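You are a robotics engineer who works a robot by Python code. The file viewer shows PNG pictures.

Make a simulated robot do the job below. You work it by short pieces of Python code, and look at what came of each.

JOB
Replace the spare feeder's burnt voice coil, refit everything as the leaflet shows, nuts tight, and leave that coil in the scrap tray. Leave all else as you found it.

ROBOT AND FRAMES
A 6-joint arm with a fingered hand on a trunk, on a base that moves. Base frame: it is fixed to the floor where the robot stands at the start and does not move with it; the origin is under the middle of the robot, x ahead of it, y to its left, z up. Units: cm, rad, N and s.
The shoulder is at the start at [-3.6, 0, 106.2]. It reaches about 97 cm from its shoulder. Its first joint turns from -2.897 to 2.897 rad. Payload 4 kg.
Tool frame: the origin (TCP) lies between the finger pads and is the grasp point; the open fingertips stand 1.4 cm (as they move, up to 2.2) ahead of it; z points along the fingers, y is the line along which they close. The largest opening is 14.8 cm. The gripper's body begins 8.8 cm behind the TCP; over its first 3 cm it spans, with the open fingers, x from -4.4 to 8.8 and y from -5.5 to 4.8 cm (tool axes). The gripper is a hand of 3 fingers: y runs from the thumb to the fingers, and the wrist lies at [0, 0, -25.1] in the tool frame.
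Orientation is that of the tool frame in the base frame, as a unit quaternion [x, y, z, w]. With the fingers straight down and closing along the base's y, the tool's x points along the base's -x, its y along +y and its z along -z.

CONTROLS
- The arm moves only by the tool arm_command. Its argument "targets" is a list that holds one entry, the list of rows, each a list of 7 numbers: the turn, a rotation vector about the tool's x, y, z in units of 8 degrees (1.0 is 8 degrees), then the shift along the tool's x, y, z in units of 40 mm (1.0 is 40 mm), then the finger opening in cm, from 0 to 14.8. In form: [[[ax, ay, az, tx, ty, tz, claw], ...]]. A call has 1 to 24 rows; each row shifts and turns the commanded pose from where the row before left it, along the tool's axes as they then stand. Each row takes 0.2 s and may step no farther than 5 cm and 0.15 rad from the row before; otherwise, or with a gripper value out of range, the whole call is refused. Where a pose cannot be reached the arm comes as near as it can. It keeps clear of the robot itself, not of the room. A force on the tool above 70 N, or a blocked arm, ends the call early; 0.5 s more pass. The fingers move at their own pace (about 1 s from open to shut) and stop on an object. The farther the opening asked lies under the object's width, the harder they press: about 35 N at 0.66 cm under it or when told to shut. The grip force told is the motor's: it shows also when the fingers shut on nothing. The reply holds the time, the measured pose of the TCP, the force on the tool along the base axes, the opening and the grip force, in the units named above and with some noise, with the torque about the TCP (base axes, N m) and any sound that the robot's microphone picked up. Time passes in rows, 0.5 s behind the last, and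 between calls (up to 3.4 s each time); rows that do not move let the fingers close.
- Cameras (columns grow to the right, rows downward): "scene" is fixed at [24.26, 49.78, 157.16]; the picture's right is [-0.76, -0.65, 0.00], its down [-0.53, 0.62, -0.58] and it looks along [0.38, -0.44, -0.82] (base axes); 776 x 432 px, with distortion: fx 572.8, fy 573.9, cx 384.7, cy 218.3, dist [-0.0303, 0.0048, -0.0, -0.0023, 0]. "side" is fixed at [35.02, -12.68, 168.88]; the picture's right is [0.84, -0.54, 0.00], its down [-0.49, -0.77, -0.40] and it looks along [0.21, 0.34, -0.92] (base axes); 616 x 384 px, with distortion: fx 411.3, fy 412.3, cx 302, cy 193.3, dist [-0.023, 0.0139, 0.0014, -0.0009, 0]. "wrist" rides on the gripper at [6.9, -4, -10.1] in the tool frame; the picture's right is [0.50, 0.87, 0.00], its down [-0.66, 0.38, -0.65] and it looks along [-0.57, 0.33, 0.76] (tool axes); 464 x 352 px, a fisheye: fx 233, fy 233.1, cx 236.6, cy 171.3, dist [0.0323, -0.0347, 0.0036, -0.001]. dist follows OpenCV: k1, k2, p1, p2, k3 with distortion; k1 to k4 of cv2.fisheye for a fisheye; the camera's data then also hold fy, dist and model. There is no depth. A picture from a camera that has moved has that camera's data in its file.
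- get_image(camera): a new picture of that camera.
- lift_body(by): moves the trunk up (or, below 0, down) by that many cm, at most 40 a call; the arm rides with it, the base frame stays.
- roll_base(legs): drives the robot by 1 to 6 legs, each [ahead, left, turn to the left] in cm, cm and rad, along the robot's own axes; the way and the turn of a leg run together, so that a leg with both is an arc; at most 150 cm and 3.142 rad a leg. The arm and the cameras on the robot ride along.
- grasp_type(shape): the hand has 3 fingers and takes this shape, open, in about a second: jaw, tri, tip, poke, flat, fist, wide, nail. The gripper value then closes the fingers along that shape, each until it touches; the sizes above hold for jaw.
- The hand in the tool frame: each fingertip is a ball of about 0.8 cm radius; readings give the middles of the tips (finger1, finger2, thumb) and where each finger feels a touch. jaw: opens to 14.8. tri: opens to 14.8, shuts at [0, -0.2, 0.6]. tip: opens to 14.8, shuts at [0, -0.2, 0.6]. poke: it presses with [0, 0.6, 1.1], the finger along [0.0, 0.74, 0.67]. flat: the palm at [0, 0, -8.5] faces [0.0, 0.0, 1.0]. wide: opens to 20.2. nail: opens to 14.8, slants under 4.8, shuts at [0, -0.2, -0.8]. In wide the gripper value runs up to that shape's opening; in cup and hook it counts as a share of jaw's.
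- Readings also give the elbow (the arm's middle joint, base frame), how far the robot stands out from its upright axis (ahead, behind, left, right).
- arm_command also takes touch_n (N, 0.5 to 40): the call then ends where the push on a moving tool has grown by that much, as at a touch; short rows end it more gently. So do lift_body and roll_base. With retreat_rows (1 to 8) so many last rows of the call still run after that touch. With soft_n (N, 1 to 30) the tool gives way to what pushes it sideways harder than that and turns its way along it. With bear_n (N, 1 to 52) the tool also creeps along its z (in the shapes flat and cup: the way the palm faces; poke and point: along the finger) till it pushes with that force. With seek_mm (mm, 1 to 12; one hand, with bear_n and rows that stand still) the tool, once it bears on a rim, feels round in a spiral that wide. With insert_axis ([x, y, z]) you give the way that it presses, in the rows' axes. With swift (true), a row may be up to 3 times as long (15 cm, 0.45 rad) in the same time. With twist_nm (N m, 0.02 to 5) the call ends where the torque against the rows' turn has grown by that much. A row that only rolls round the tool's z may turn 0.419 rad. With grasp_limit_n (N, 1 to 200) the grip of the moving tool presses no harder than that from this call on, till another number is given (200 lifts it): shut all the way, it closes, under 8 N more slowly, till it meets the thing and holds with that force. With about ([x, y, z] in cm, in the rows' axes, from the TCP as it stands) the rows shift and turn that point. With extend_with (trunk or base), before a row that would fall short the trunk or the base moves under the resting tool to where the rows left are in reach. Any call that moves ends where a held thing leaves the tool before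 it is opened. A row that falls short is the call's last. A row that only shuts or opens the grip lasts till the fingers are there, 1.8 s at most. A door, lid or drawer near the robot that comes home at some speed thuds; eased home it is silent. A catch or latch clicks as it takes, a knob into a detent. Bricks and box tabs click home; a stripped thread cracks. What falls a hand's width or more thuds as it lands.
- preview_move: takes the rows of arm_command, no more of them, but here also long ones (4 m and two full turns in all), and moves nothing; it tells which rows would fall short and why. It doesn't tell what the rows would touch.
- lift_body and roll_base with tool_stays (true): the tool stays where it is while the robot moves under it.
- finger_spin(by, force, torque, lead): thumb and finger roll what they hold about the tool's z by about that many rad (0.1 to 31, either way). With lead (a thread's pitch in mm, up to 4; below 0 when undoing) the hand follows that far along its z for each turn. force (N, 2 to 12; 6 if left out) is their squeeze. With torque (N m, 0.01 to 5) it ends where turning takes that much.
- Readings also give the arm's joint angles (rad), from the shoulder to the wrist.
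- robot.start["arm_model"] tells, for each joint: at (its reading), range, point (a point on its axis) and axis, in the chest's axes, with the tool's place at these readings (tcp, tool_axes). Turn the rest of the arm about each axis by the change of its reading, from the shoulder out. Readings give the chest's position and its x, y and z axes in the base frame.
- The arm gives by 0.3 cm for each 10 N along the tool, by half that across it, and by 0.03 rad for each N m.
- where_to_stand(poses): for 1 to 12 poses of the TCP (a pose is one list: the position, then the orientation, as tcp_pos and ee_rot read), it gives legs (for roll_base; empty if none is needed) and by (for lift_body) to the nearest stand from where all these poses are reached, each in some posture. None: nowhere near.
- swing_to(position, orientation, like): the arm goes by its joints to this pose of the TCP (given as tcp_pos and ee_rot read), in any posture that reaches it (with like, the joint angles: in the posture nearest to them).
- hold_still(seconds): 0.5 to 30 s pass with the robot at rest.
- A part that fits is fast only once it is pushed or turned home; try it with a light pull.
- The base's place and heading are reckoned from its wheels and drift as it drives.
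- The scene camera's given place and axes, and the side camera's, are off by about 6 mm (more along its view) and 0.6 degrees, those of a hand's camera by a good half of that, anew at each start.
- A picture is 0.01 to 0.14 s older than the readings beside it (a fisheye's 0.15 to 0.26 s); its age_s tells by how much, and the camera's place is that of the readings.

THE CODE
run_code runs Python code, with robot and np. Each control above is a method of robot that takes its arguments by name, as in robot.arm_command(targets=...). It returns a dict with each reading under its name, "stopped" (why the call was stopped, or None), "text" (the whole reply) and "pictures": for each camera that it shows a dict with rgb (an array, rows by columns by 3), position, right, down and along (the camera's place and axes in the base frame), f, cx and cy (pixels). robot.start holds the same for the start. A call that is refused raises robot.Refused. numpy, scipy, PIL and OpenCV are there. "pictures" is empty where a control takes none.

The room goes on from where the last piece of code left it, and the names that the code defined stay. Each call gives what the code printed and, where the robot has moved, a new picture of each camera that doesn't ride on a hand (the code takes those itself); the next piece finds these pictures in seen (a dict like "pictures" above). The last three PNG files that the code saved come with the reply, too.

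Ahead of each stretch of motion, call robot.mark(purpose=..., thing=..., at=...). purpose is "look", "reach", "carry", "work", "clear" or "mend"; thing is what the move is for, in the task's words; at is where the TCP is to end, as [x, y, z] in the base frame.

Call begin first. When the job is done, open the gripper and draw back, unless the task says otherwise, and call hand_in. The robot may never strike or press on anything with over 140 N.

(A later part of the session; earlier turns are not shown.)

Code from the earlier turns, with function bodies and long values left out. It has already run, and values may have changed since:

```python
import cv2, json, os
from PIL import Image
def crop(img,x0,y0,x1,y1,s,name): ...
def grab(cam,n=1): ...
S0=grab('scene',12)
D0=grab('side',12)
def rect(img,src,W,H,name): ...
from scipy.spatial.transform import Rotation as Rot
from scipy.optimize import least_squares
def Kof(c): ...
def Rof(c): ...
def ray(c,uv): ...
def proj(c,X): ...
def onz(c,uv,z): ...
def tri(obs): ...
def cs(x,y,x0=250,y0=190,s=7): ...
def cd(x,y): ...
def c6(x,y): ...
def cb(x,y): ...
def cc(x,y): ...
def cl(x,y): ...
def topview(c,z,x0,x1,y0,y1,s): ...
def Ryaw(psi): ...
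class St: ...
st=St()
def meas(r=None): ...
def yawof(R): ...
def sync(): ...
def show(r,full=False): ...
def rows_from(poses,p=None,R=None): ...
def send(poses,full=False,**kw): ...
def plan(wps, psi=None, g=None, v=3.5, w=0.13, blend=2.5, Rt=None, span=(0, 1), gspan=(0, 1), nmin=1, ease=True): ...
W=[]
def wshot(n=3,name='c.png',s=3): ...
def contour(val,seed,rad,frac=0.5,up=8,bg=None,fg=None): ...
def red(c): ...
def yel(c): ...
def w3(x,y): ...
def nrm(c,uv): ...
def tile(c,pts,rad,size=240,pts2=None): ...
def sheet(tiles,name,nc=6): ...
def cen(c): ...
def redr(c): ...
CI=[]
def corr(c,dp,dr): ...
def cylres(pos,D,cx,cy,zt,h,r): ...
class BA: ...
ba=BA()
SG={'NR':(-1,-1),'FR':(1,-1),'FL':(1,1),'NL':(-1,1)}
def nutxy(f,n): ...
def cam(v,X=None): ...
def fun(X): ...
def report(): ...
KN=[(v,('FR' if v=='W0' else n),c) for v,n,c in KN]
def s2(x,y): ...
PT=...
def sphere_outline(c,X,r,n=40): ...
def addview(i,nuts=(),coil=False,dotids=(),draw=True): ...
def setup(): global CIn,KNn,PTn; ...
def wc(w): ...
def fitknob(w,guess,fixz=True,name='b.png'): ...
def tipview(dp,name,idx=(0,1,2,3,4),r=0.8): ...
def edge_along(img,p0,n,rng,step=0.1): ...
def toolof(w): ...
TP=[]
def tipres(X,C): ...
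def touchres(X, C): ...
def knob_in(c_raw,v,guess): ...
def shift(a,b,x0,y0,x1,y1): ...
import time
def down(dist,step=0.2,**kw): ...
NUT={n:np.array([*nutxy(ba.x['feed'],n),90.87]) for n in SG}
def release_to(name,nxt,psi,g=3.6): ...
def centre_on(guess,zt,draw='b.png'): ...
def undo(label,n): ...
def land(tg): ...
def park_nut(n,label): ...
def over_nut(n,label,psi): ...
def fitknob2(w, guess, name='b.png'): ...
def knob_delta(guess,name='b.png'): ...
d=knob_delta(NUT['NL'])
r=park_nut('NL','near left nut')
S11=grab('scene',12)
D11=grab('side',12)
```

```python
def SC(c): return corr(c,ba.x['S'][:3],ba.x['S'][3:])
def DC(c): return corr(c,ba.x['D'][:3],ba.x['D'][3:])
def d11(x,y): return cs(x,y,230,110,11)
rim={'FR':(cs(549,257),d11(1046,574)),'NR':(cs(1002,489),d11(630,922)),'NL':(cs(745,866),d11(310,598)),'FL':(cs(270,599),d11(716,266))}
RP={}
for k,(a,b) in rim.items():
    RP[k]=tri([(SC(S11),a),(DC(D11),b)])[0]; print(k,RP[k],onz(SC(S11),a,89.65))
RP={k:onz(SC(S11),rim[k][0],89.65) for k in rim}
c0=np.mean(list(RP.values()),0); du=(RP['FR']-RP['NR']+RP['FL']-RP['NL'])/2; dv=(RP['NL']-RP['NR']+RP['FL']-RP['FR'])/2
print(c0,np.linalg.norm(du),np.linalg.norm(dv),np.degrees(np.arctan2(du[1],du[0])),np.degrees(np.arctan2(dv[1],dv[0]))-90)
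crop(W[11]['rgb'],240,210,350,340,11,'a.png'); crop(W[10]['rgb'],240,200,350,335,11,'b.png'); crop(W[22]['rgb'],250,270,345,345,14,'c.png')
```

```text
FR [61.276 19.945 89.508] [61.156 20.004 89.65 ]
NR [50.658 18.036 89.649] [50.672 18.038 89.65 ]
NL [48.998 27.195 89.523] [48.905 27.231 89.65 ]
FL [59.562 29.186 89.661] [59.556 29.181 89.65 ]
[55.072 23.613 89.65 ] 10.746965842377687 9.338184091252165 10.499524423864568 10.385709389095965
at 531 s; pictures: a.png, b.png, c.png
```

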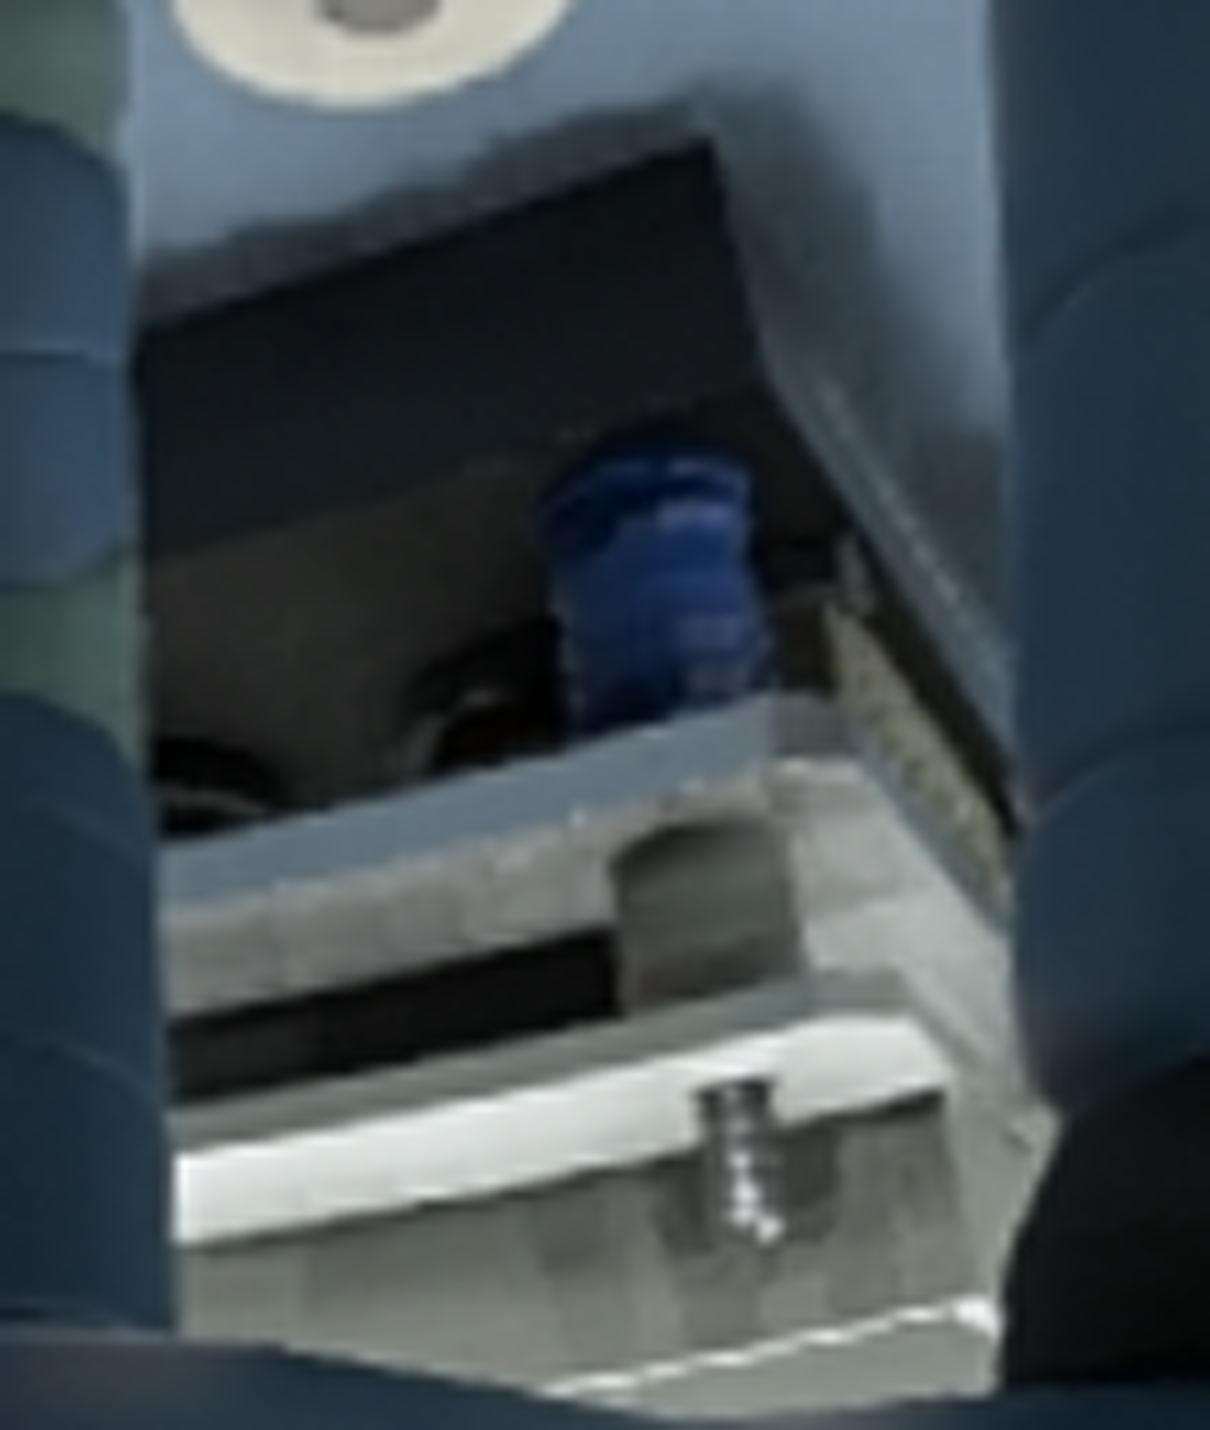

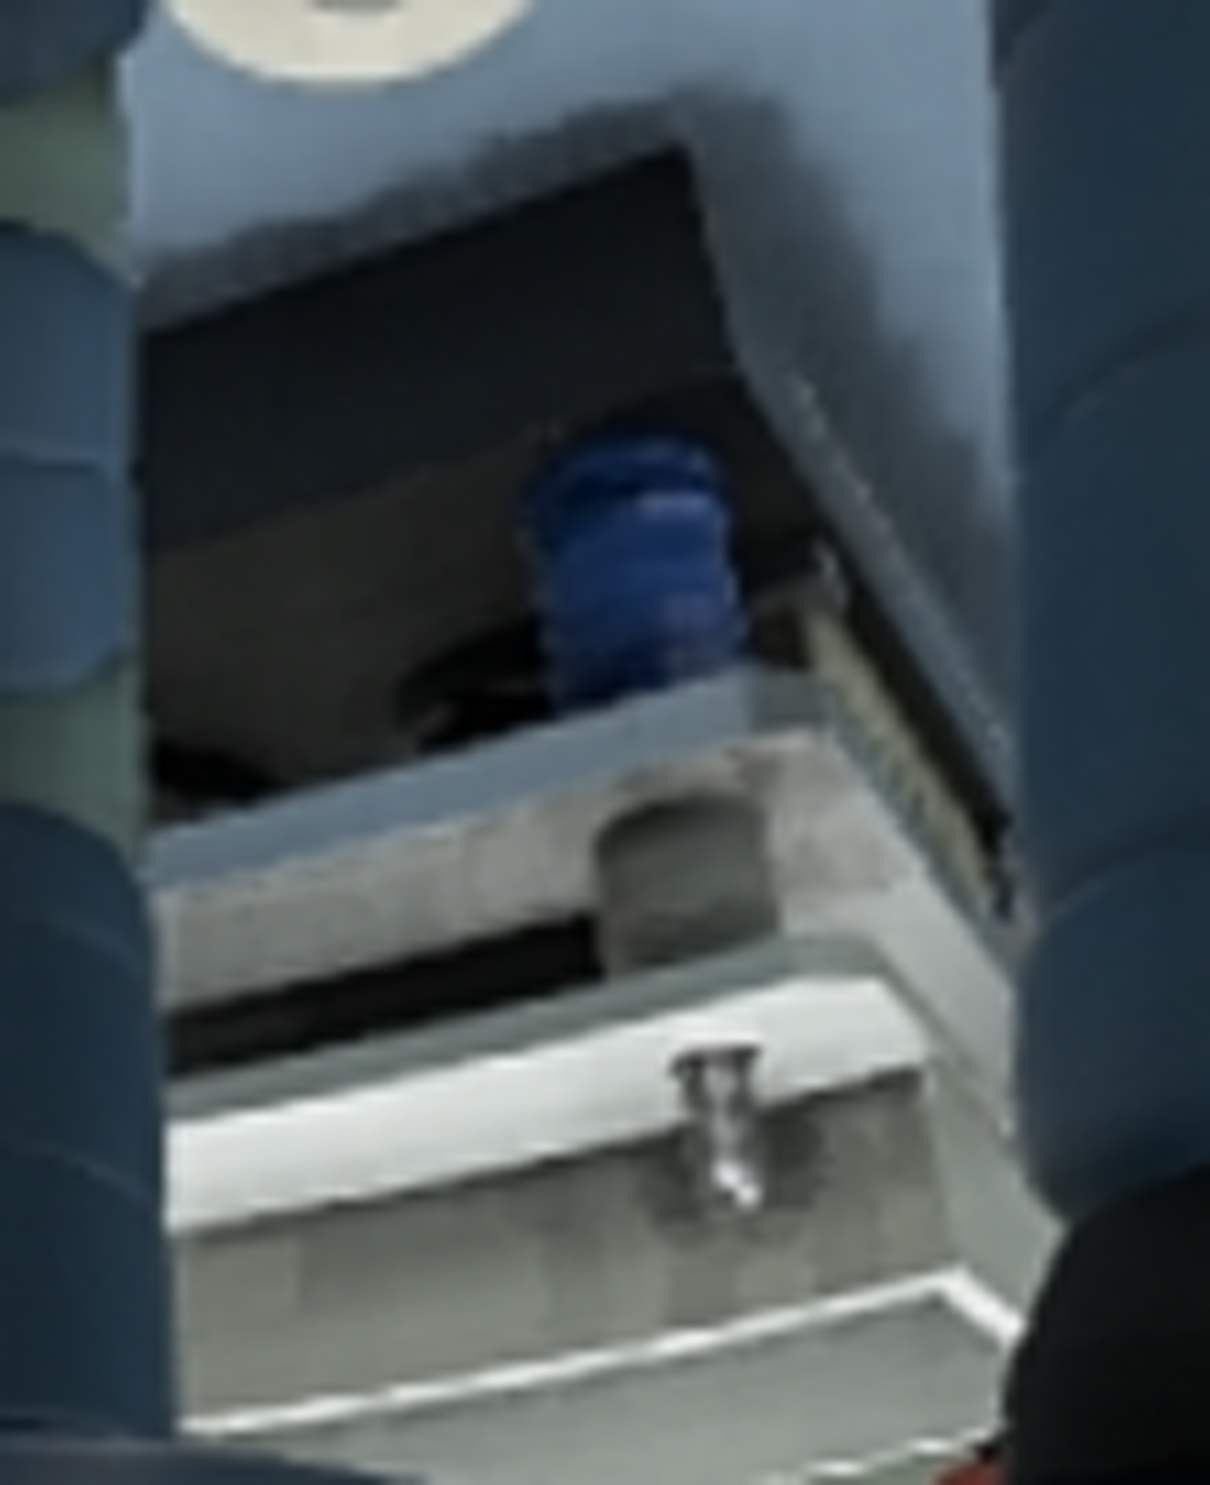

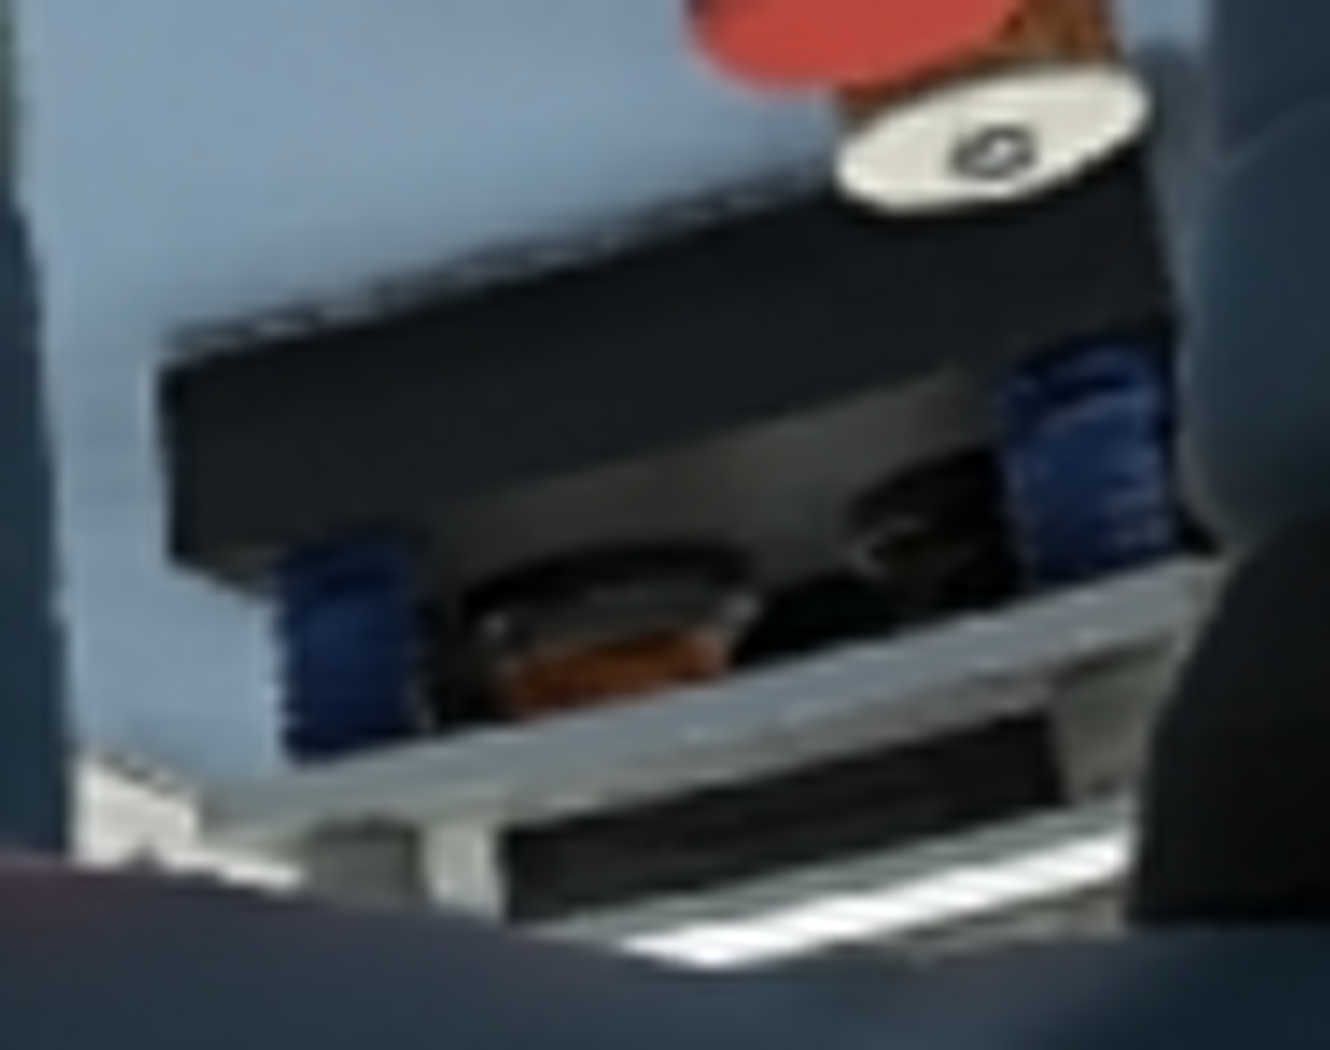

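```python
def Tm(x,y,a,z=0):
    T=np.eye(4); T[:3,:3]=Rot.from_euler('z',a).as_matrix(); T[:3,3]=[x,y,z]; return T
def ap(T,X): X=np.array(X,float); return X@T[:3,:3].T+T[:3,3]
F0=Tm(*ba.x['feed'][:3])
def onplane(c,uv,T,axis,val):
    Ti=np.linalg.inv(T); p=ap(Ti,c['position']); d=Ti[:3,:3]@ray(c,uv); return p+d*(val-p[axis])/d[axis]
for i,org,pts in [(11,(240,210),dict(b0=(710,140,-7.3),b1=(765,375,-7.3),f0=(770,695,-7.3),f1=(770,765,-7.3),t0=(815,975,-7.3),t1=(815,1020,-7.3),rod0=(737,1088,-6.07),rod1=(750,1235,-6.07),sl=(700,820,-6.7),wall0=(945,1092,-4.67),rim=(975,1300,-4.67),blk0=(400,975,-4.8),blue=(680,430,-6.85))),
                 (10,(240,200),dict(b0=(685,145,-7.3),b1=(745,375,-7.3),f0=(745,665,-7.3),f1=(748,735,-7.3),t0=(790,935,-7.3),t1=(795,982,-7.3),rod0=(717,1055,-6.07),rod1=(735,1205,-6.07),sl=(680,790,-6.7),wall0=(920,1070,-4.67),rim=(950,1272,-4.67)))]:
    for k,(x,y,v) in pts.items(): print(i,k,onplane(wc(W[i]),cs(x,y,*org,11),F0,1,v))
F1=Tm(55.07,23.61,np.radians(10.45))
for k,(uv,z) in dict(baseNL1=(cs(700,1128),82.0),baseNL0=(cs(700,1175),80.1),baseFL1=(cs(237,862),82.0),baseNR1=(cs(1072,572),82.0),trayFLa=(cs(207,728),88.1),trayFLb=(cs(215,762),88.1),trayNLa=(cs(652,1012),88.1),trayNLb=(cs(690,1008),88.1),trayNRa=(cs(1066,468),88.1),trayNRb=(cs(1055,435),88.1),trayFRa=(cs(640,221),88.1),trayFRb=(cs(607,224),88.1)).items():
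    print(k,onplane(SC(S11),uv,F1,2,z))
```

```text
11 b0 [-5.587 -7.3   80.053]
11 b1 [-5.597 -7.3   82.361]
11 f0 [-5.148 -7.3   84.977]
11 f1 [-5.055 -7.3   85.515]
11 t0 [-5.116 -7.3   87.163]
11 t1 [-5.065 -7.3   87.488]
11 rod0 [-4.16  -6.07  87.511]
11 rod1 [-4.108 -6.07  88.656]
11 sl [-4.339 -6.7   85.555]
11 wall0 [-5.425 -4.67  87.61 ]
11 rim [-5.39  -4.67  89.319]
11 blk0 [-1.158 -4.8   85.543]
11 blue [-4.75  -6.85  82.338]
10 b0 [-5.699 -7.3   79.778]
10 b1 [-5.743 -7.3   82.189]
10 f0 [-5.266 -7.3   84.664]
10 f1 [-5.187 -7.3   85.233]
10 t0 [-5.224 -7.3   86.868]
10 t1 [-5.201 -7.3   87.228]
10 rod0 [-4.269 -6.07  87.211]
10 rod1 [-4.238 -6.07  88.417]
10 sl [-4.465 -6.7   85.24 ]
10 wall0 [-5.518 -4.67  87.342]
10 rim [-5.47  -4.67  89.036]
baseNL1 [-5.424  6.933 82.   ]
baseNL0 [-5.458  7.163 80.1  ]
baseFL1 [ 5.827  7.026 82.   ]
baseNR1 [-5.386 -7.692 82.   ]
trayFLa [ 5.473  6.976 88.1  ]
trayFLb [ 4.9    7.479 88.1  ]
trayNLa [-5.073  7.434 88.1  ]
trayNLb [-5.628  7.008 88.1  ]
trayNRa [-5.72  -6.578 88.1  ]
trayNRb [-5.14  -7.135 88.1  ]
trayFRa [ 4.928 -7.197 88.1  ]
trayFRb [ 5.476 -6.777 88.1  ]
at 531 s; pictures: none, as the robot has not moved
```

```python
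robot.mark(purpose='reach',thing='feeder tray',at=[55.07,23.61,89.5])
p=st.p.copy()
r=send(plan([[p[0],p[1],88.5],[54.5,6,94.0],[55.07,23.61,94.5],[55.07,23.61,91.8]],psi=np.radians(10.45),g=14.8,blend=3,span=(0.1,0.8),gspan=(0.12,0.7),v=4),full=True)
w=wshot(6)
```

```text
t 534.2 p [55.13 23.79 91.95] yaw 10.2 z [-0.002, -0.0, -1.0] F [-0.5, -0.3, 0.0] M [-0.03, -0.04, 0.01] gap 14.78 gf 0.1 stop None ["joints allow a turn about the tool's z of: [4.189, -1.571]"]
  tips [[7.09, 4.08, 0.59], [-7.09, 4.12, 0.54], [0.0, -8.24, 0.56]] j [-0.4, 0.684, 0.0, 1.166, -0.075, 1.136, -1.326]
W 23 [ 48.97  18.55 101.94]
at 534 s; pictures: scene, side, c.png
```

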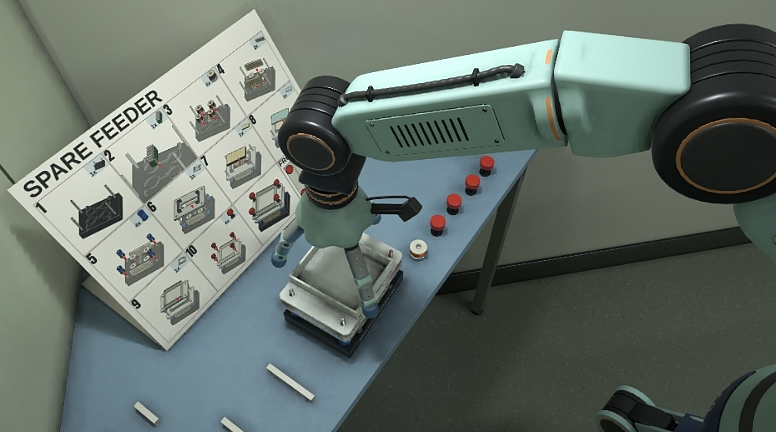

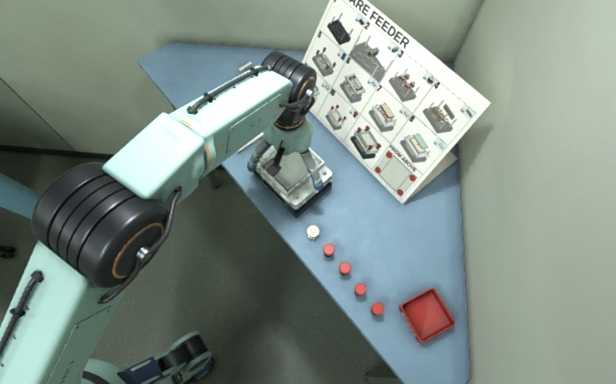

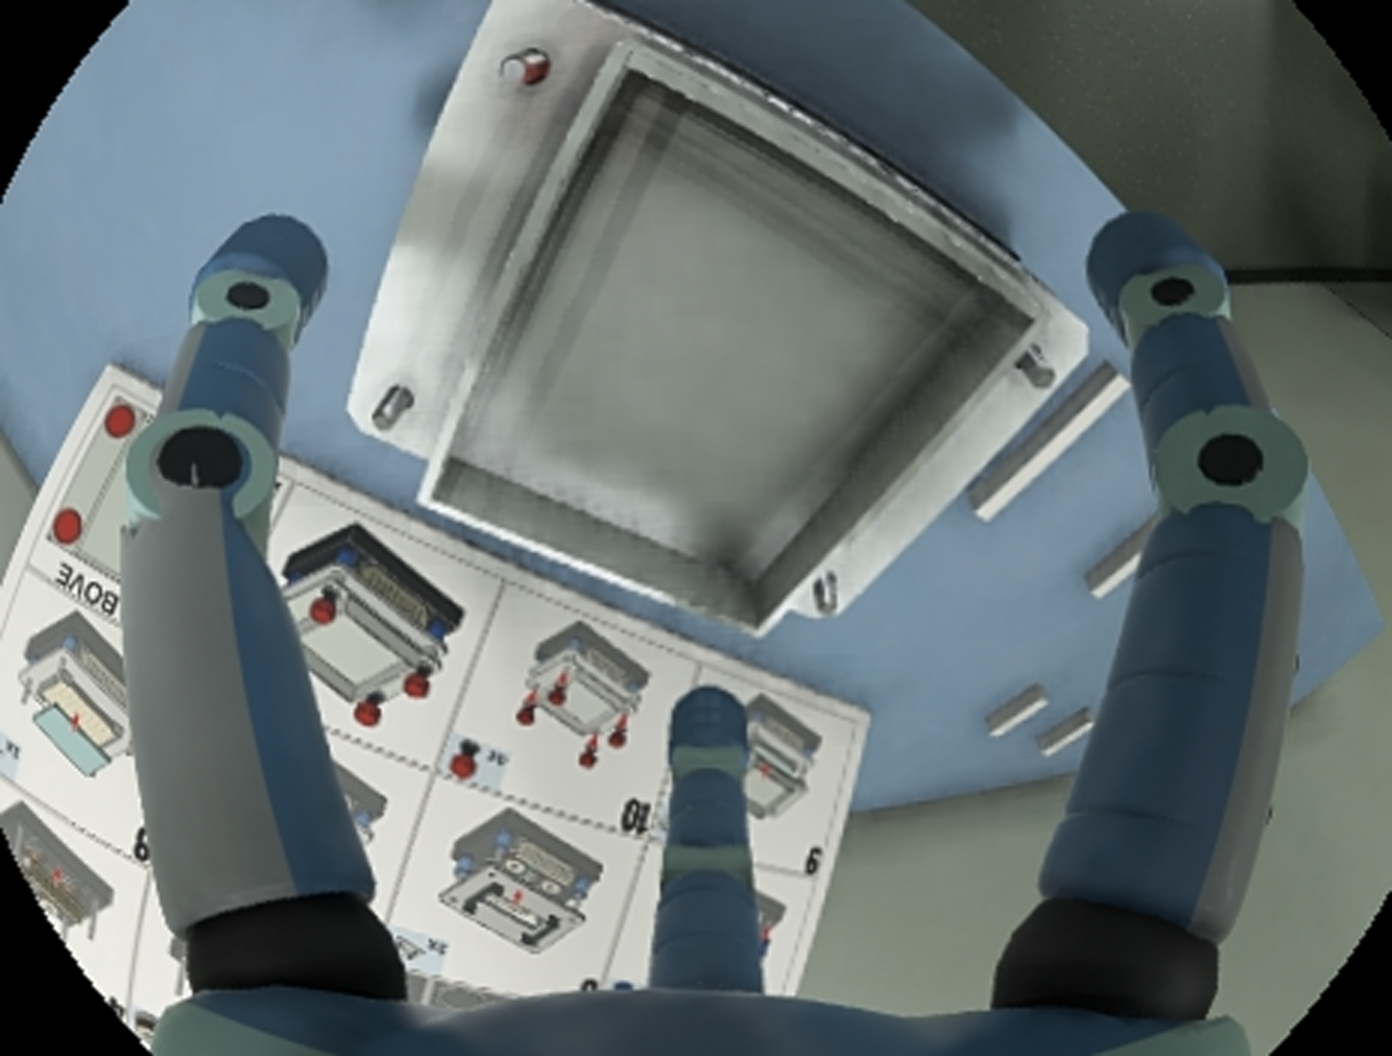

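```python
def dT(x): T=np.eye(4); T[:3,:3]=Rot.from_rotvec(x[3:6]).as_matrix(); T[:3,3]=x[:3]; return T
def toolT(w): p,R=toolof(w); T=np.eye(4); T[:3,:3]=R; T[:3,3]=p; return T
def seg(a,b,n=14,t0=0.06,t1=0.94):
    a,b=np.array(a,float),np.array(b,float); t=np.linspace(t0,t1,n)[:,None]; return a+(b-a)*t,np.tile((b-a)/np.linalg.norm(b-a),(n,1))
def circ(c,r,a0=0,a1=360,n=24):
    a=np.radians(np.linspace(a0,a1,n,endpoint=(a1-a0)<360)); return np.array(c,float)+r*np.c_[np.cos(a),np.sin(a),0*a],np.c_[-np.sin(a),np.cos(a),0*a]
def find_edges(c,T,segs,rng,gmin=5,mask=None):
    P=np.vstack([s[0] for s in segs]); Dd=np.vstack([s[1] for s in segs]); ids=np.concatenate([[i]*len(s[0]) for i,s in enumerate(segs)])
    uv=proj(c,ap(T,P)); t=proj(c,ap(T,P+0.05*Dd))-uv; t/=np.linalg.norm(t,axis=1,keepdims=True); N=np.c_[t[:,1],-t[:,0]]
    H,Wd=c['f32'].shape[:2]; keep=[];E=[]
    for i in range(len(P)):
        if not(3<uv[i,0]<Wd-4 and 3<uv[i,1]<H-4): continue
        if mask is not None and mask[int(uv[i,1]),int(uv[i,0])]: continue
        e,g=edge_along(c['f32'],uv[i],N[i],rng)
        if g>gmin and np.linalg.norm(e-uv[i])<rng-0.15: keep.append(i);E.append(e)
    return P[keep],N[keep],np.array(E),ids[keep]
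def fitedges(views,T0,free=(0,1,2,5),rngs=(4,2.5,1.6),gmin=5,name='b.png',prior=None,scale=3,box=None,verbose=True):
    T=T0.copy(); free=list(free)
    for rng in rngs:
        ob=[(v[0],*find_edges(v[0],T,v[1],rng,gmin,v[2] if len(v)>2 else None)) for v in views]
        def f(y):
            x=np.zeros(6); x[free]=y; Tn=T@dT(x)
            return np.concatenate([((proj(c,ap(Tn,P))-E)*N).sum(1) for c,P,N,E,_ in ob])
        o=least_squares(f,np.zeros(len(free)),loss='cauchy',f_scale=0.5); x=np.zeros(6); x[free]=o.x; T=T@dT(x)
    if verbose:
        for c,P,N,E,ids in ob:
            e=((proj(c,ap(T,P))-E)*N).sum(1); print('  seg res',[(int(i),int((ids==i).sum()),round(float(np.median(e[ids==i])),2)) for i in np.unique(ids)])
    if name:
        ims=[]
        for v,(c,P,N,E,_) in zip(views,ob): ims.append(overlay(c,[ap(T,s[0]) for s in v[1]],None,E,scale,box))
        h=max(i.shape[0] for i in ims); Image.fromarray(np.hstack([np.pad(i,((0,h-i.shape[0]),(0,0),(0,0))) for i in ims])).save(name)
    return T
def overlay(c,curves,name='b.png',E=None,scale=3,box=None,gamma=1.0):
    uv=[np.atleast_2d(proj(c,q)) for q in curves]; H,Wd=c['rgb'].shape[:2]
    if box is None:
        a=np.vstack(uv); box=(int(max(0,a[:,0].min()-20)),int(max(0,a[:,1].min()-20)),int(min(Wd,a[:,0].max()+20)),int(min(H,a[:,1].max()+20)))
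        scale=min(10,1300/max(box[2]-box[0],box[3]-box[1]))
    src=(255*(c['f32']/255)**gamma).clip(0,255).astype(np.uint8)
    im=cv2.resize(src[box[1]:box[3],box[0]:box[2]],None,fx=scale,fy=scale,interpolation=cv2.INTER_CUBIC)
    tr=lambda q:((q-box[:2]+.5)*scale-.5)
    for q in uv:
        for t in tr(q): cv2.circle(im,(int(round(t[0])),int(round(t[1]))),2,(255,0,255),-1)
    if E is not None:
        for t in tr(E): cv2.circle(im,(int(round(t[0])),int(round(t[1]))),1,(0,255,0),-1)
    if name: Image.fromarray(im).save(name)
    return im
def rect_segs(a,b,z,which='nfrl',**k):
    d=dict(n=((-a,-b,z),(-a,b,z)),f=((a,-b,z),(a,b,z)),r=((-a,-b,z),(a,-b,z)),l=((-a,b,z),(a,b,z))); return [seg(*d[c],**k) for c in which]
def desc(T): 
    e=Rot.from_matrix(T[:3,:3]).as_euler('ZYX',degrees=True); return 'pos %s yaw %.2f pitch %.2f roll %.2f'%(np.round(T[:3,3],2),*e)
def intool(w,T):
    M=np.diag([-1.,1,-1,1]); return np.linalg.inv(toolT(w)@M)@T   # level tool frame: x ahead, y left, z up at yaw 0
# tray frame: origin on the rim's top, at its middle
TRAY=rect_segs(5.11,4.41,0,'nfrl')+rect_segs(5.38,4.68,0,'f')+[seg((-4.9,-7.35,-1.75),(4.9,-7.35,-1.75)),seg((-4.9,7.35,-1.75),(4.9,7.35,-1.75))]
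T=fitedges([(wc(W[23]),TRAY)],Tm(55.07,23.61,np.radians(10.45),89.5)); print(desc(T)); print(desc(intool(W[23],T)))
```

```text
seg res [(0, 14, 0.08), (1, 14, -0.23), (2, 14, 0.39), (3, 14, -0.37), (4, 14, -1.13), (5, 3, -0.19), (6, 14, 0.07)]
pos [55.11 23.67 89.59] yaw 10.41 pitch 0.00 roll 0.00
pos [-0.02 -0.1  -2.26] yaw 0.20 pitch -0.11 roll -0.01
at 534 s; pictures: b.png
```

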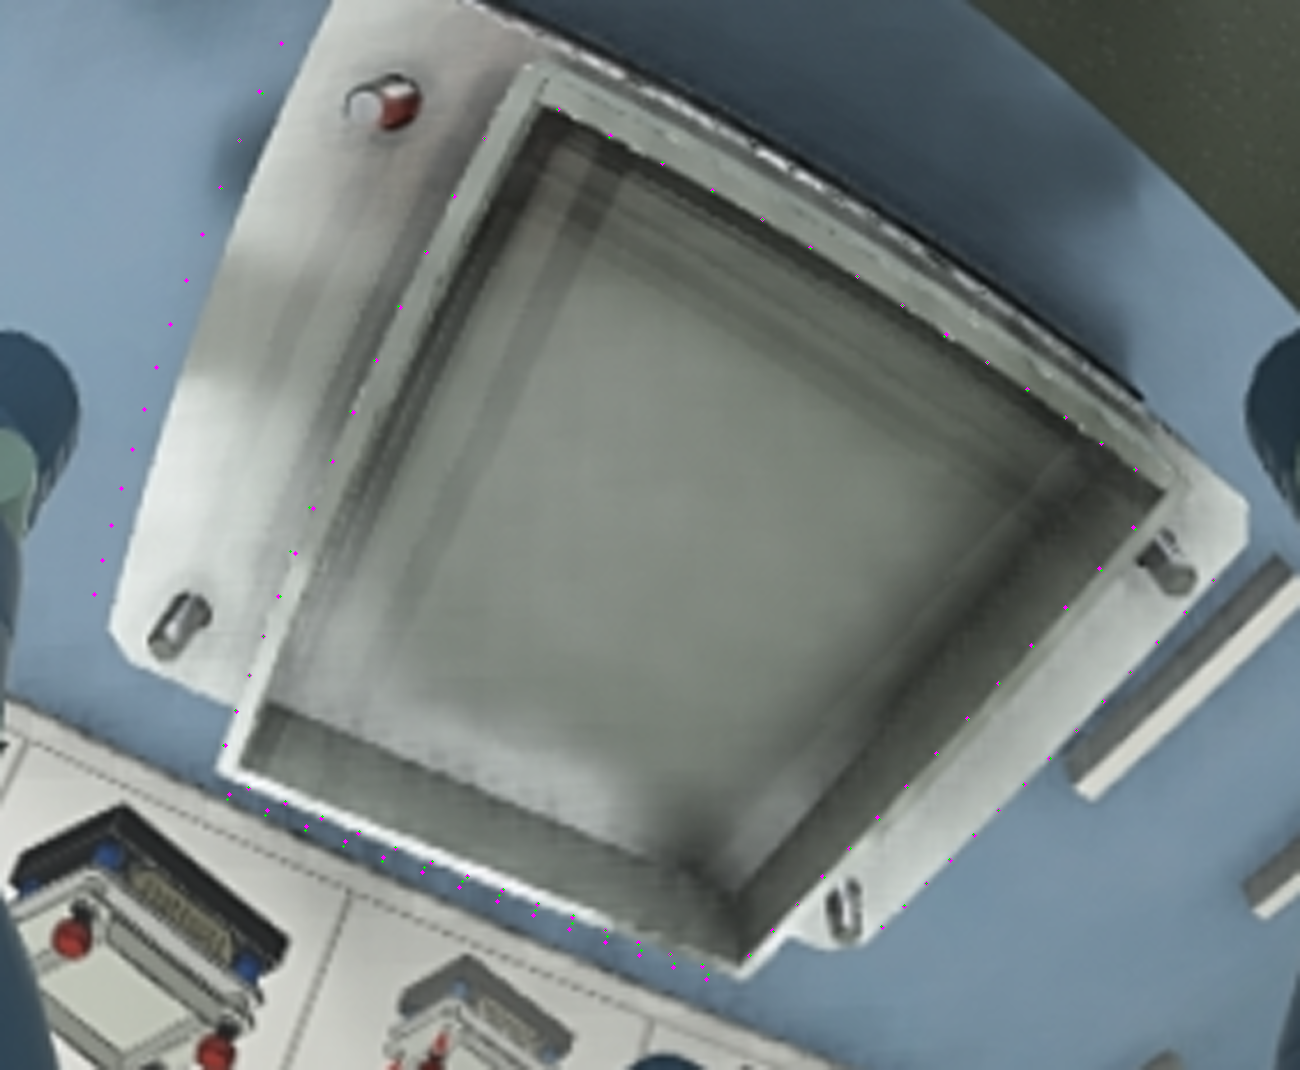

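```python
def model_pt(name,s):
    kind,c=name.split('_'); su,sv=SG[c[:2]]
    if kind=='in': return np.array([su*(s['a']-s['t']),sv*(s['b']-s['t']),0])
    if kind=='out': return np.array([su*s['a'],sv*s['b'],0])
    if kind=='hole': return np.array([su*s['ru'],sv*s['rv'],-s['h']])
    if kind=='tip': return np.array([su*s['ru'],sv*s['rv'],-s['h']+s['rh']])
    if kind=='cha': return np.array([su*s['a'],sv*(s['L']-s['c']),-s['h']])
    if kind=='chb': return np.array([su*(s['a']-s['c']),sv*s['L'],-s['h']])
OB={'W23':(wc(W[23]),{k:w3(*v) for k,v in dict(in_NR=(628,68),in_FR=(432,497),in_FL=(757,624),in_NL=(1036,320),out_FR=(416,501),out_FL=(760,637),out_NR=(619,41),hole_NR=(531,66),hole_FR=(400,399),tip_NR=(512,68),tip_FR=(386,417),tip_NL=(1044,377),tip_FL=(824,605),chb_FR=(347,410),cha_FR=(362,434),cha_NL=(1088,325),chb_NL=(1087,355),chb_FL=(836,613),cha_FL=(815,617)).items()}),
'W21':(wc(W[21]),{k:w3(*v) for k,v in dict(out_FL=(256,231),in_FL=(269,219),hole_FL=(342,272),tip_FL=(322,291),cha_FL=(286,288),chb_FL=(302,313),out_NL=(800,370)).items()}),
'S11':(SC(S11),{k:cs(*v) for k,v in dict(out_FR=(549,259),out_NR=(1000,489),out_NL=(745,865),out_FL=(272,599),cha_FL=(208,728),chb_FL=(215,761),chb_NL=(652,1012),cha_NL=(690,1007),cha_NR=(1065,468),chb_NR=(1055,436),chb_FR=(640,222),cha_FR=(607,225),hole_FR=(648,277),hole_NR=(985,455),hole_NL=(650,934),hole_FL=(294,727)).items()}),
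'D11':(DC(D11),{k:d11(*v) for k,v in dict(in_FR=(1020,574),in_NL=(333,599),in_FL=(717,287),hole_FR=(1040,698),hole_NR=(733,962),hole_NL=(318,550),hole_FL=(627,305)).items()})}
keys=['a','b','t','h','rh','L','c','ru','rv']; s0=np.array([5.35,4.65,.25,1.75,1.15,7.35,.5,4.144,6.068])
def f(x):
    s=dict(zip(keys,x[:9])); T=Tm(x[9],x[10],x[11],x[12]); out=[(x[7:9]-s0[7:9])/0.03]; j=13
    for v,(c,ob) in OB.items():
        if v[0]=='W': c=corr(c,x[j:j+3],x[j+3:j+6]); out.append(x[j:j+6]/np.array([.12]*3+[.004]*3)); j+=6
        out+= [(proj(c,ap(T,model_pt(k,s)))-uv)/0.5 for k,uv in ob.items()]
    return np.concatenate(out)
o=least_squares(f,np.r_[s0,55.07,23.61,0.182,89.5,np.zeros(12)],loss='soft_l1'); x=o.x
print(o.cost,len(o.fun),dict(zip(keys,x[:9].round(3))),x[9:13],x[13:19],x[19:]); TS=dict(zip(keys,x[:9]))
print(np.round(o.fun,1))
```

```text
59.627439914319055 112 {'a': np.float64(5.475), 'b': np.float64(4.729), 't': np.float64(0.356), 'h': np.float64(1.598), 'rh': np.float64(0.898), 'L': np.float64(7.258), 'c': np.float64(0.437), 'ru': np.float64(4.132), 'rv': np.float64(6.078)} [55.076 23.621  0.181 89.504] [-0.175 -0.045 -0.387 -0.006 -0.003 -0.002] [-0.257 -0.086 -0.216  0.    -0.004  0.019]
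[-0.4  0.3 -1.5 -0.4 -3.2 -1.6 -0.9 -0.6 -0.  -2.9  0.6  0.3 -0.6  1.  -1.6 -1.2 -0.4  0.6  0.1  0.1 -0.2 -3.8 -0.3 -0.3 -0.5  0.3  4.2  1.3 -0.1
  2.2 -0.2  0.6  2.2 -0.1  1.2 -0.6 -0.8 -3.4 -1.   4.6 -0.8  0.   1.  -0.   1.3 -0.1 -2.1 -0.7 -1.8  0.  -1.1  4.7 -2.  -0.9 -0.1 -2.5 -0.6  0.7
  0.6 -0.8  0.7  2.6  0.6 -0.2 -0.5  1.1 -0.8 -1.   2.5  1.7  0.2  2.5 -1.6  1.4  1.3 -0.5  0.6 -2.   0.8 -1.1 -0.6 -1.8 -1.1 -2.4 -0.5 -0.5 -0.5
  0.1  0.6  0.9 -1.5  1.1 -0.1  0.6 -0.1  0.  -0.6  0.6  0.  -0.1 -1.4  0.4 -0.4  0.3  0.2  0.2 -0.6  0.7 -0.6  0.3 -0.5  0. ]
at 534 s; pictures: none, as the robot has not moved
```

```python
pts=np.array([ba.x[k] for k in ['leafBL','leafBR','leafTR','dot0','dot1','dot2','dot3']])
m=pts.mean(0); nrmv=np.linalg.svd(pts-m)[2][2]; nrmv*=np.sign(nrmv[2])
ex=ba.x['leafBR']-ba.x['leafBL']; ex-=nrmv*(ex@nrmv); ex/=np.linalg.norm(ex); ey=np.cross(nrmv,ex)
LT=np.eye(4); LT[:3,0],LT[:3,1],LT[:3,2]=ex,ey,nrmv; LT[:3,3]=ba.x['leafBL']-nrmv*((ba.x['leafBL']-m)@nrmv)
print(ap(np.linalg.inv(LT),pts))
RES=10.
def leafrect(c,LT):
    gx,gy=np.meshgrid(np.arange(-1,43,1/RES),np.arange(-1,31,1/RES))
    P=ap(LT,np.c_[gx.ravel(),gy.ravel(),0*gx.ravel()]); uv=proj(c,P).reshape(*gx.shape,2).astype(np.float32)
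    g=cv2.cvtColor(c['f32'],cv2.COLOR_RGB2GRAY); im=cv2.remap(g,uv[...,0],uv[...,1],cv2.INTER_CUBIC)
    H,Wd=g.shape; ok=(uv[...,0]>2)&(uv[...,0]<Wd-3)&(uv[...,1]>2)&(uv[...,1]<H-3)
    J=np.sqrt(np.minimum((np.gradient(uv,axis=0)**2).sum(-1),(np.gradient(uv,axis=1)**2).sum(-1)))
    return im,ok,J
ref,ok,J=leafrect(SC(S11),LT); refb=cv2.GaussianBlur(ref,(0,0),1.2)
fp=cv2.goodFeaturesToTrack(cv2.GaussianBlur(ref,(0,0),2),110,0.03,18,blockSize=15)[:,0,:].astype(int)
fp=np.array([p for p in fp if 22<p[0]<410 and 20<p[1]<290]); print(len(fp))
FXY=fp/RES-1
def match_leaf(c,LT,srch=9,h=11,thr=0.86):
    im,ok,J=leafrect(c,LT); imb=cv2.GaussianBlur(im,(0,0),1.2); out=[]
    for j,(x,y) in enumerate(fp):
        if y-h-srch<0 or x-h-srch<0 or not ok[y-h-2:y+h+3,x-h-2:x+h+3].all() or J[y,x]<0.33: continue
        R_=cv2.matchTemplate(imb[y-h-srch:y+h+srch+1,x-h-srch:x+h+srch+1],refb[y-h:y+h+1,x-h:x+h+1],cv2.TM_CCOEFF_NORMED)
        iy,ix=np.unravel_index(R_.argmax(),R_.shape)
        if R_[iy,ix]<thr or min(iy,ix)==0 or iy==R_.shape[0]-1 or ix==R_.shape[1]-1: continue
        A=R_[iy-1:iy+2,ix-1:ix+2]; g=np.array([A[1,2]-A[1,0],A[2,1]-A[0,1]])/2
        Hh=np.array([[A[1,2]-2*A[1,1]+A[1,0],(A[2,2]+A[0,0]-A[0,2]-A[2,0])/4],[0,A[2,1]-2*A[1,1]+A[0,1]]]); Hh[1,0]=Hh[0,1]
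        if np.linalg.eigvalsh(-Hh)[0]<0.004: continue
        d=np.array([ix,iy])-srch-np.linalg.solve(Hh,g)
        out.append((j,proj(c,ap(LT,[*(FXY[j]+d/RES),0]))))
    return out
LM={}
for i in range(len(W)): LM['W%d'%i]=match_leaf(wc(W[i]),LT)
LM['D']=match_leaf(DC(D11),LT); LM['S']=[(j,proj(SC(S11),ap(LT,[*FXY[j],0]))) for j in range(len(fp))]
print({k:len(v) for k,v in LM.items()})
im=cv2.cvtColor(ref.clip(0,255).astype(np.uint8),cv2.COLOR_GRAY2RGB)
for p in fp: cv2.circle(im,tuple(int(t) for t in p),2,(255,0,0),-1)
Image.fromarray(cv2.resize(im[::-1],None,fx=2,fy=2)).save('a.png')
```

```text
[[ 0.     0.    -0.026]
 [41.194  0.    -0.114]
 [41.171 29.594 -0.021]
 [39.087  6.997  0.01 ]
 [39.092  2.039  0.051]
 [31.796  2.04   0.051]
 [31.797  7.014  0.05 ]]
98
{'W0': 7, 'W1': 52, 'W2': 34, 'W3': 28, 'W4': 28, 'W5': 27, 'W6': 27, 'W7': 26, 'W8': 23, 'W9': 27, 'W10': 12, 'W11': 10, 'W12': 17, 'W13': 14, 'W14': 27, 'W15': 35, 'W16': 28, 'W17': 17, 'W18': 26, 'W19': 22, 'W20': 20, 'W21': 5, 'W22': 4, 'W23': 35, 'D': 96, 'S': 98}
at 534 s; pictures: a.png
```

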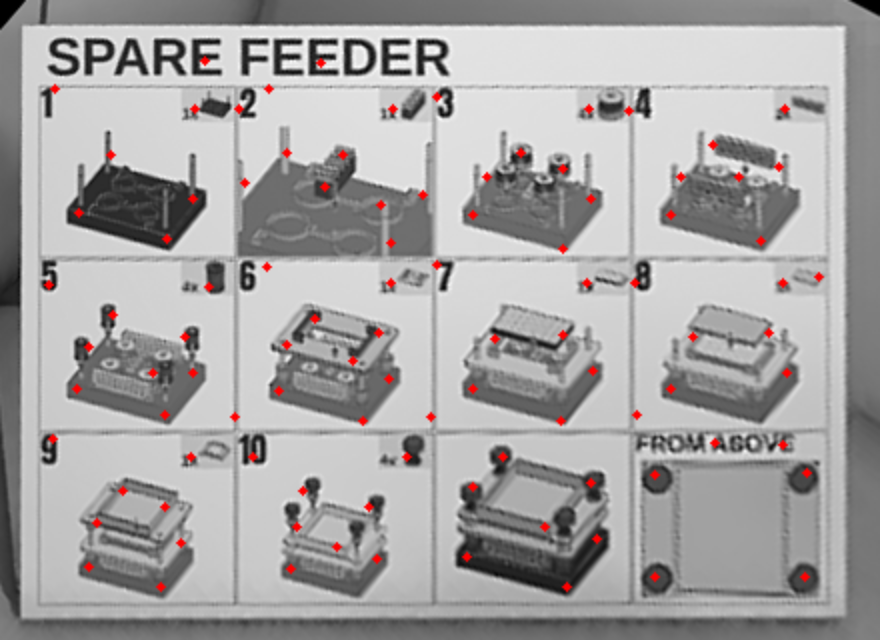

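```python
b2=BA()
b2.add('S',ba.x['S']); b2.add('D',ba.x['D']); b2.add('W',ba.x['W'])
b2.pr['S']=(np.zeros(6),np.array([.6,.6,1.6,.01,.01,.01])); b2.pr['D']=b2.pr['S']; b2.pr['W']=(np.zeros(6),np.array([.3,.3,.9,.005,.005,.005]))
b2.add('K',np.zeros(6),[.02,2,2,.02,.02,.002]); b2.add('KS',[0.],[.006]); b2.add('KD',[0.],[.006])
b2.add('leaf',np.zeros(3)); b2.add('feed',ba.x['feed']); b2.add('coil',ba.x['coil']); b2.add('coilr',[1.3]); b2.add('rho',[0.97],[.1])
b2.add('F1',[55.07,23.61,0.182,89.5]); b2.add('ts',[TS[k] for k in keys[:7]])
NV=len(W)
for i in range(NV): b2.add('nW%d'%i,np.zeros(6),[.1]*3+[.003]*3)
for j in range(len(TP)): b2.add('tp%d'%j,np.zeros(3),[0.06]*3)
PT2=[p for p in PT if not p[1].startswith(('rim','dot'))]
for n in set(p[1] for p in PT2): b2.add(n,ba.x[n])
TPuv=[]
for (i,T_,d) in TP:
    c=dict(W[i]); c['position']=np.zeros(3); c['right'],c['down'],c['along']=np.eye(3); TPuv.append(proj(c,d))
def intr(c,K):
    c=dict(c); c['f']=c['f']*(1+K[0]); c['fy']=c['fy']*(1+K[0]+(K[5] if len(K)>1 else 0))
    if len(K)>1: c['cx']+=K[1]; c['cy']+=K[2]; c['dist']=np.array(c['dist'])+[K[3],K[4],0,0]
    return c
def cam2(v,X):
    if v[0]=='W': d=X['W']+X['n'+v]; return intr(corr(W[int(v[1:])],d[:3],d[3:]),X['K'])
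    return intr(corr(S0 if v[0]=='S' else D0,X[v[0]][:3],X[v[0]][3:]),X['K'+v[0]])
SUV=np.array([u for j,u in LM['S']])
LMA={v:(np.array([j for j,u in l]),np.array([u for j,u in l])) for v,l in LM.items() if v!='S' and len(l)}
CI2=[c for c in CI if c[0] in('S','W1','W2')]
PT2+=[('W%d'%i,'coil',np.array(w3(*u)),0.7) for i,u in {5:(485,149),8:(780,36),9:(782,39),10:(817,585),11:(824,620),14:(1063,124),22:(962,838)}.items()]
def leafT(X): l=X['leaf']; return LT@dT([0,0,l[0],l[1],l[2],0])
def leafpts(X,cS):
    L=leafT(X); D=ray(cS,SUV); n=L[:3,2]; return cS['position']+D*(((L[:3,3]-cS['position'])@n)/(D@n))[:,None]
def fun2(X,parts=False):
    C={v:cam2(v,X) for v in ['S','D']+['W%d'%i for i in range(NV)]}; out=[]; f=X['feed']; tag=[]
    LP=leafpts(X,C['S'])
    for v,(j,u) in LMA.items(): out.append(((proj(C[v],LP[j])-u)/0.3).ravel()); tag.append('L'+v)
    for (v,n,c) in KN:
        pos=C[v]['position']; xy=nutxy(f,n); dist=np.linalg.norm(pos-[*xy,f[5]])
        out.append(cylres(pos,ray(C[v],c),*xy,f[5],f[7],f[6])/dist*C[v]['f']/2.0); tag.append('K'+v)
    for (v,n,c) in CI2:
        pos=C[v]['position']; dist=np.linalg.norm(pos-X[n])
        out.append(cylres(pos,ray(C[v],c),*X[n],0,X['coilr'][0])/dist*C[v]['f']/1.5); tag.append('C'+v)
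    for (v,n,uv,sg) in PT2: out.append((proj(C[v],X[n])-uv)/sg); tag.append('P'+v+n)
    s=dict(zip(keys,[*X['ts'],f[3],f[4]])); T=Tm(*X['F1'])
    for v,(c,ob) in OB.items():
        cv=C[v if v[0]=='W' else v[0]]
        out.append(((proj(cv,ap(T,np.array([model_pt(k,s) for k in ob])))-np.array(list(ob.values())))/0.7).ravel()); tag.append('T'+v)
    for j,(i,T_,d) in enumerate(TP):
        c=intr(corr(W[i],X['W'][:3],X['W'][3:]),X['K']); y=T_+X['tp%d'%j]-c['position']
        out.append((np.linalg.norm(np.cross(ray(c,TPuv[j]),y),axis=1)-X['rho'][0])/0.15); tag.append('tip')
    out+=touchres(X,C); tag+=['touch','touchz']
    return (out,tag) if parts else out
t0=time.time(); o=b2.solve(fun2); print(time.time()-t0,o.cost,len(o.fun))
for n in b2.x:
    if not n.startswith('tp'): print(n,b2.x[n],b2.sd[n] if not n.startswith('nW') else '')
out,tag=fun2(b2.x,True); print([(t,round(float(np.sqrt((e**2).mean())),1)) for e,t in zip(out,tag)])
```

```text
49.2463743686676 258.3195319738601 2791
S [ 0.117 -0.07   0.372  0.001 -0.009 -0.013] [0.126 0.107 0.343 0.001 0.002 0.002]
D [ 0.026  0.084  0.937 -0.002 -0.002  0.005] [0.188 0.179 0.426 0.002 0.002 0.002]
W [ 0.174  0.052  0.926  0.002 -0.001  0.002] [0.029 0.037 0.069 0.002 0.002 0.002]
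K [ 0.     0.293  0.303 -0.    -0.    -0.002] [0.002 0.382 0.432 0.002 0.002 0.001]
KS [-0.004] [0.003]
KD [-0.002] [0.005]
leaf [-0.01  -0.001  0.002] [0.078 0.001 0.002]
feed [55.363 23.846  0.117  4.185  6.145 90.857  1.16   1.095] [0.036 0.034 0.003 0.017 0.02  0.072 0.013 0.041]
coil [52.103 10.17  82.168] [0.038 0.041 0.076]
coilr [1.316] [0.018]
rho [0.98] [0.025]
F1 [55.064 23.649  0.182 89.428] [0.036 0.034 0.003 0.081]
ts [5.523 4.755 0.352 1.63  0.901 7.339 0.455] [0.026 0.027 0.026 0.045 0.052 0.034 0.027]
nW0 [ 0.054  0.052  0.012 -0.001  0.004 -0.001] 
nW1 [-0.256 -0.36  -0.219  0.003 -0.003  0.001] 
nW2 [-0.05  -0.045  0.005  0.002 -0.     0.   ] 
nW3 [ 0.156  0.075  0.04   0.     0.    -0.001] 
nW4 [ 0.119 -0.045  0.114 -0.    -0.001 -0.001] 
nW5 [-0.017 -0.008 -0.036  0.    -0.001 -0.001] 
nW6 [ 0.004 -0.038  0.02   0.002 -0.    -0.   ] 
nW7 [ 0.006 -0.074 -0.016  0.002  0.     0.   ] 
nW8 [-0.115 -0.002  0.005  0.    -0.003  0.001] 
nW9 [-0.024 -0.072 -0.025  0.    -0.002  0.002] 
nW10 [-0.046  0.166 -0.099 -0.003 -0.001  0.001] 
nW11 [-0.018  0.007  0.019 -0.001  0.001 -0.   ] 
nW12 [-0.025 -0.08  -0.022  0.    -0.    -0.   ] 
nW13 [-0.031 -0.133 -0.08   0.001  0.    -0.001] 
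nW14 [ 0.02  -0.037  0.007 -0.     0.     0.   ] 
nW15 [-0.032  0.054  0.036 -0.    -0.    -0.002] 
nW16 [-0.133 -0.038 -0.062 -0.001  0.001 -0.001] 
nW17 [-0.037 -0.065 -0.036 -0.    -0.002  0.001] 
nW18 [0.107 0.007 0.009 0.001 0.001 0.   ] 
nW19 [-0.102  0.007 -0.124  0.001  0.001  0.003] 
nW20 [ 0.035 -0.055 -0.016  0.001  0.001 -0.001] 
nW21 [-0.113 -0.129 -0.046 -0.    -0.002  0.003] 
nW22 [0.022 0.014 0.073 0.    0.001 0.   ] 
nW23 [-0.128  0.029 -0.199 -0.    -0.002 -0.001] 
scr2 [ 66.308 -13.685  82.051] [0.148 0.149 0.237]
S1far [64.994 53.659 80.845] [0.158 0.116 0.253]
L1near [47.858 37.411 80.903] [0.097 0.087 0.193]
leafBL [68.32  46.332 80.496] [0.17  0.105 0.273]
leafBR [73.236  5.015 80.299] [0.162 0.097 0.196]
scr1 [ 58.474 -12.771  82.174] [0.136 0.149 0.238]
scr4 [ 57.639 -20.583  82.202] [0.139 0.161 0.235]
S1near [60.929 53.16  81.035] [0.157 0.113 0.277]
L2far [54.697 47.21  80.997] [0.132 0.099 0.267]
leafTR [ 87.977   6.695 106.194] [0.171 0.116 0.163]
L1far [55.733 38.323 81.026] [0.125 0.089 0.254]
scr3 [ 65.431 -21.364  82.133] [0.155 0.167 0.243]
[('LW0', 0.3), ('LW1', 0.3), ('LW2', 0.6), ('LW3', 0.6), ('LW4', 1.0), ('LW5', 0.5), ('LW6', 0.6), ('LW7', 0.3), ('LW8', 0.2), ('LW9', 0.2), ('LW10', 0.3), ('LW11', 0.5), ('LW12', 0.3), ('LW13', 0.9), ('LW14', 0.4), ('LW15', 0.8), ('LW16', 0.7), ('LW17', 0.3), ('LW18', 0.3), ('LW19', 0.4), ('LW20', 0.3), ('LW21', 0.4), ('LW22', 0.4), ('LW23', 0.8), ('LD', 0.3), ('KS', 0.2), ('KS', 0.2), ('KS', 0.2), ('KS', 0.3), ('KD', 0.2), ('KD', 0.3), ('KD', 0.2), ('KD', 0.2), ('KW0', 0.2), ('KW1', 0.2), ('KW1', 0.3), ('KW1', 0.2), ('KW2', 0.3), ('KW2', 0.3), ('KW2', 0.2), ('KW3', 0.3), ('KW3', 0.3), ('KW3', 0.2), ('KW4', 0.3), ('KW4', 0.2), ('CS', 0.1), ('CW1', 0.2), ('CW2', 0.2), ('PDcoil', 0.2), ('PSL1far', 0.1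), ('PDL1far', 0.1), ('PSL1near', 0.1), ('PDL1near', 0.6), ('PSL2far', 0.0), ('PDL2far', 0.0), ('PSS1far', 0.2), ('PDS1far', 0.2), ('PSS1near', 0.0), ('PDS1near', 0.1), ('PSleafBL', 0.1), ('PDleafBL', 0.2), ('PSleafBR', 0.8), ('PDleafBR', 0.8), ('PSleafTR', 0.2), ('PDleafTR', 0.2), ('PSscr1', 0.5), ('PDscr1', 0.6), ('PSscr2', 0.1), ('PDscr2', 0.1), ('PSscr3', 0.2), ('PDscr3', 0.3), ('PSscr4', 0.2), ('PDscr4', 0.2), ('PW1leafBR', 0.4), ('PW1L1near', 0.6), ('PW0coil', 0.4), ('PW1S1far', 0.8), ('PW5coil', 0.3), ('PW8coil', 0.4), ('PW9coil', 0.3), ('PW10coil', 0.6), ('PW11coil', 0.4), ('PW14coil', 0.5), ('PW22coil', 0.6), ('TW23', 1.2), ('TW21', 1.4), ('TS11', 0.9), ('TD11', 0.3), ('tip', 0.2), ('tip', 0.1), ('tip', 0.3), ('tip', 0.4), ('tip', 0.3), ('tip', 0.3), ('tip', 0.2), ('tip', 0.2), ('tip', 0.4), ('tip', 0.2), ('tip', 0.2), ('tip', 0.3), ('touch', 1.1), ('touchz', 0.1)]
at 534 s; pictures: none, as the robot has not moved
```

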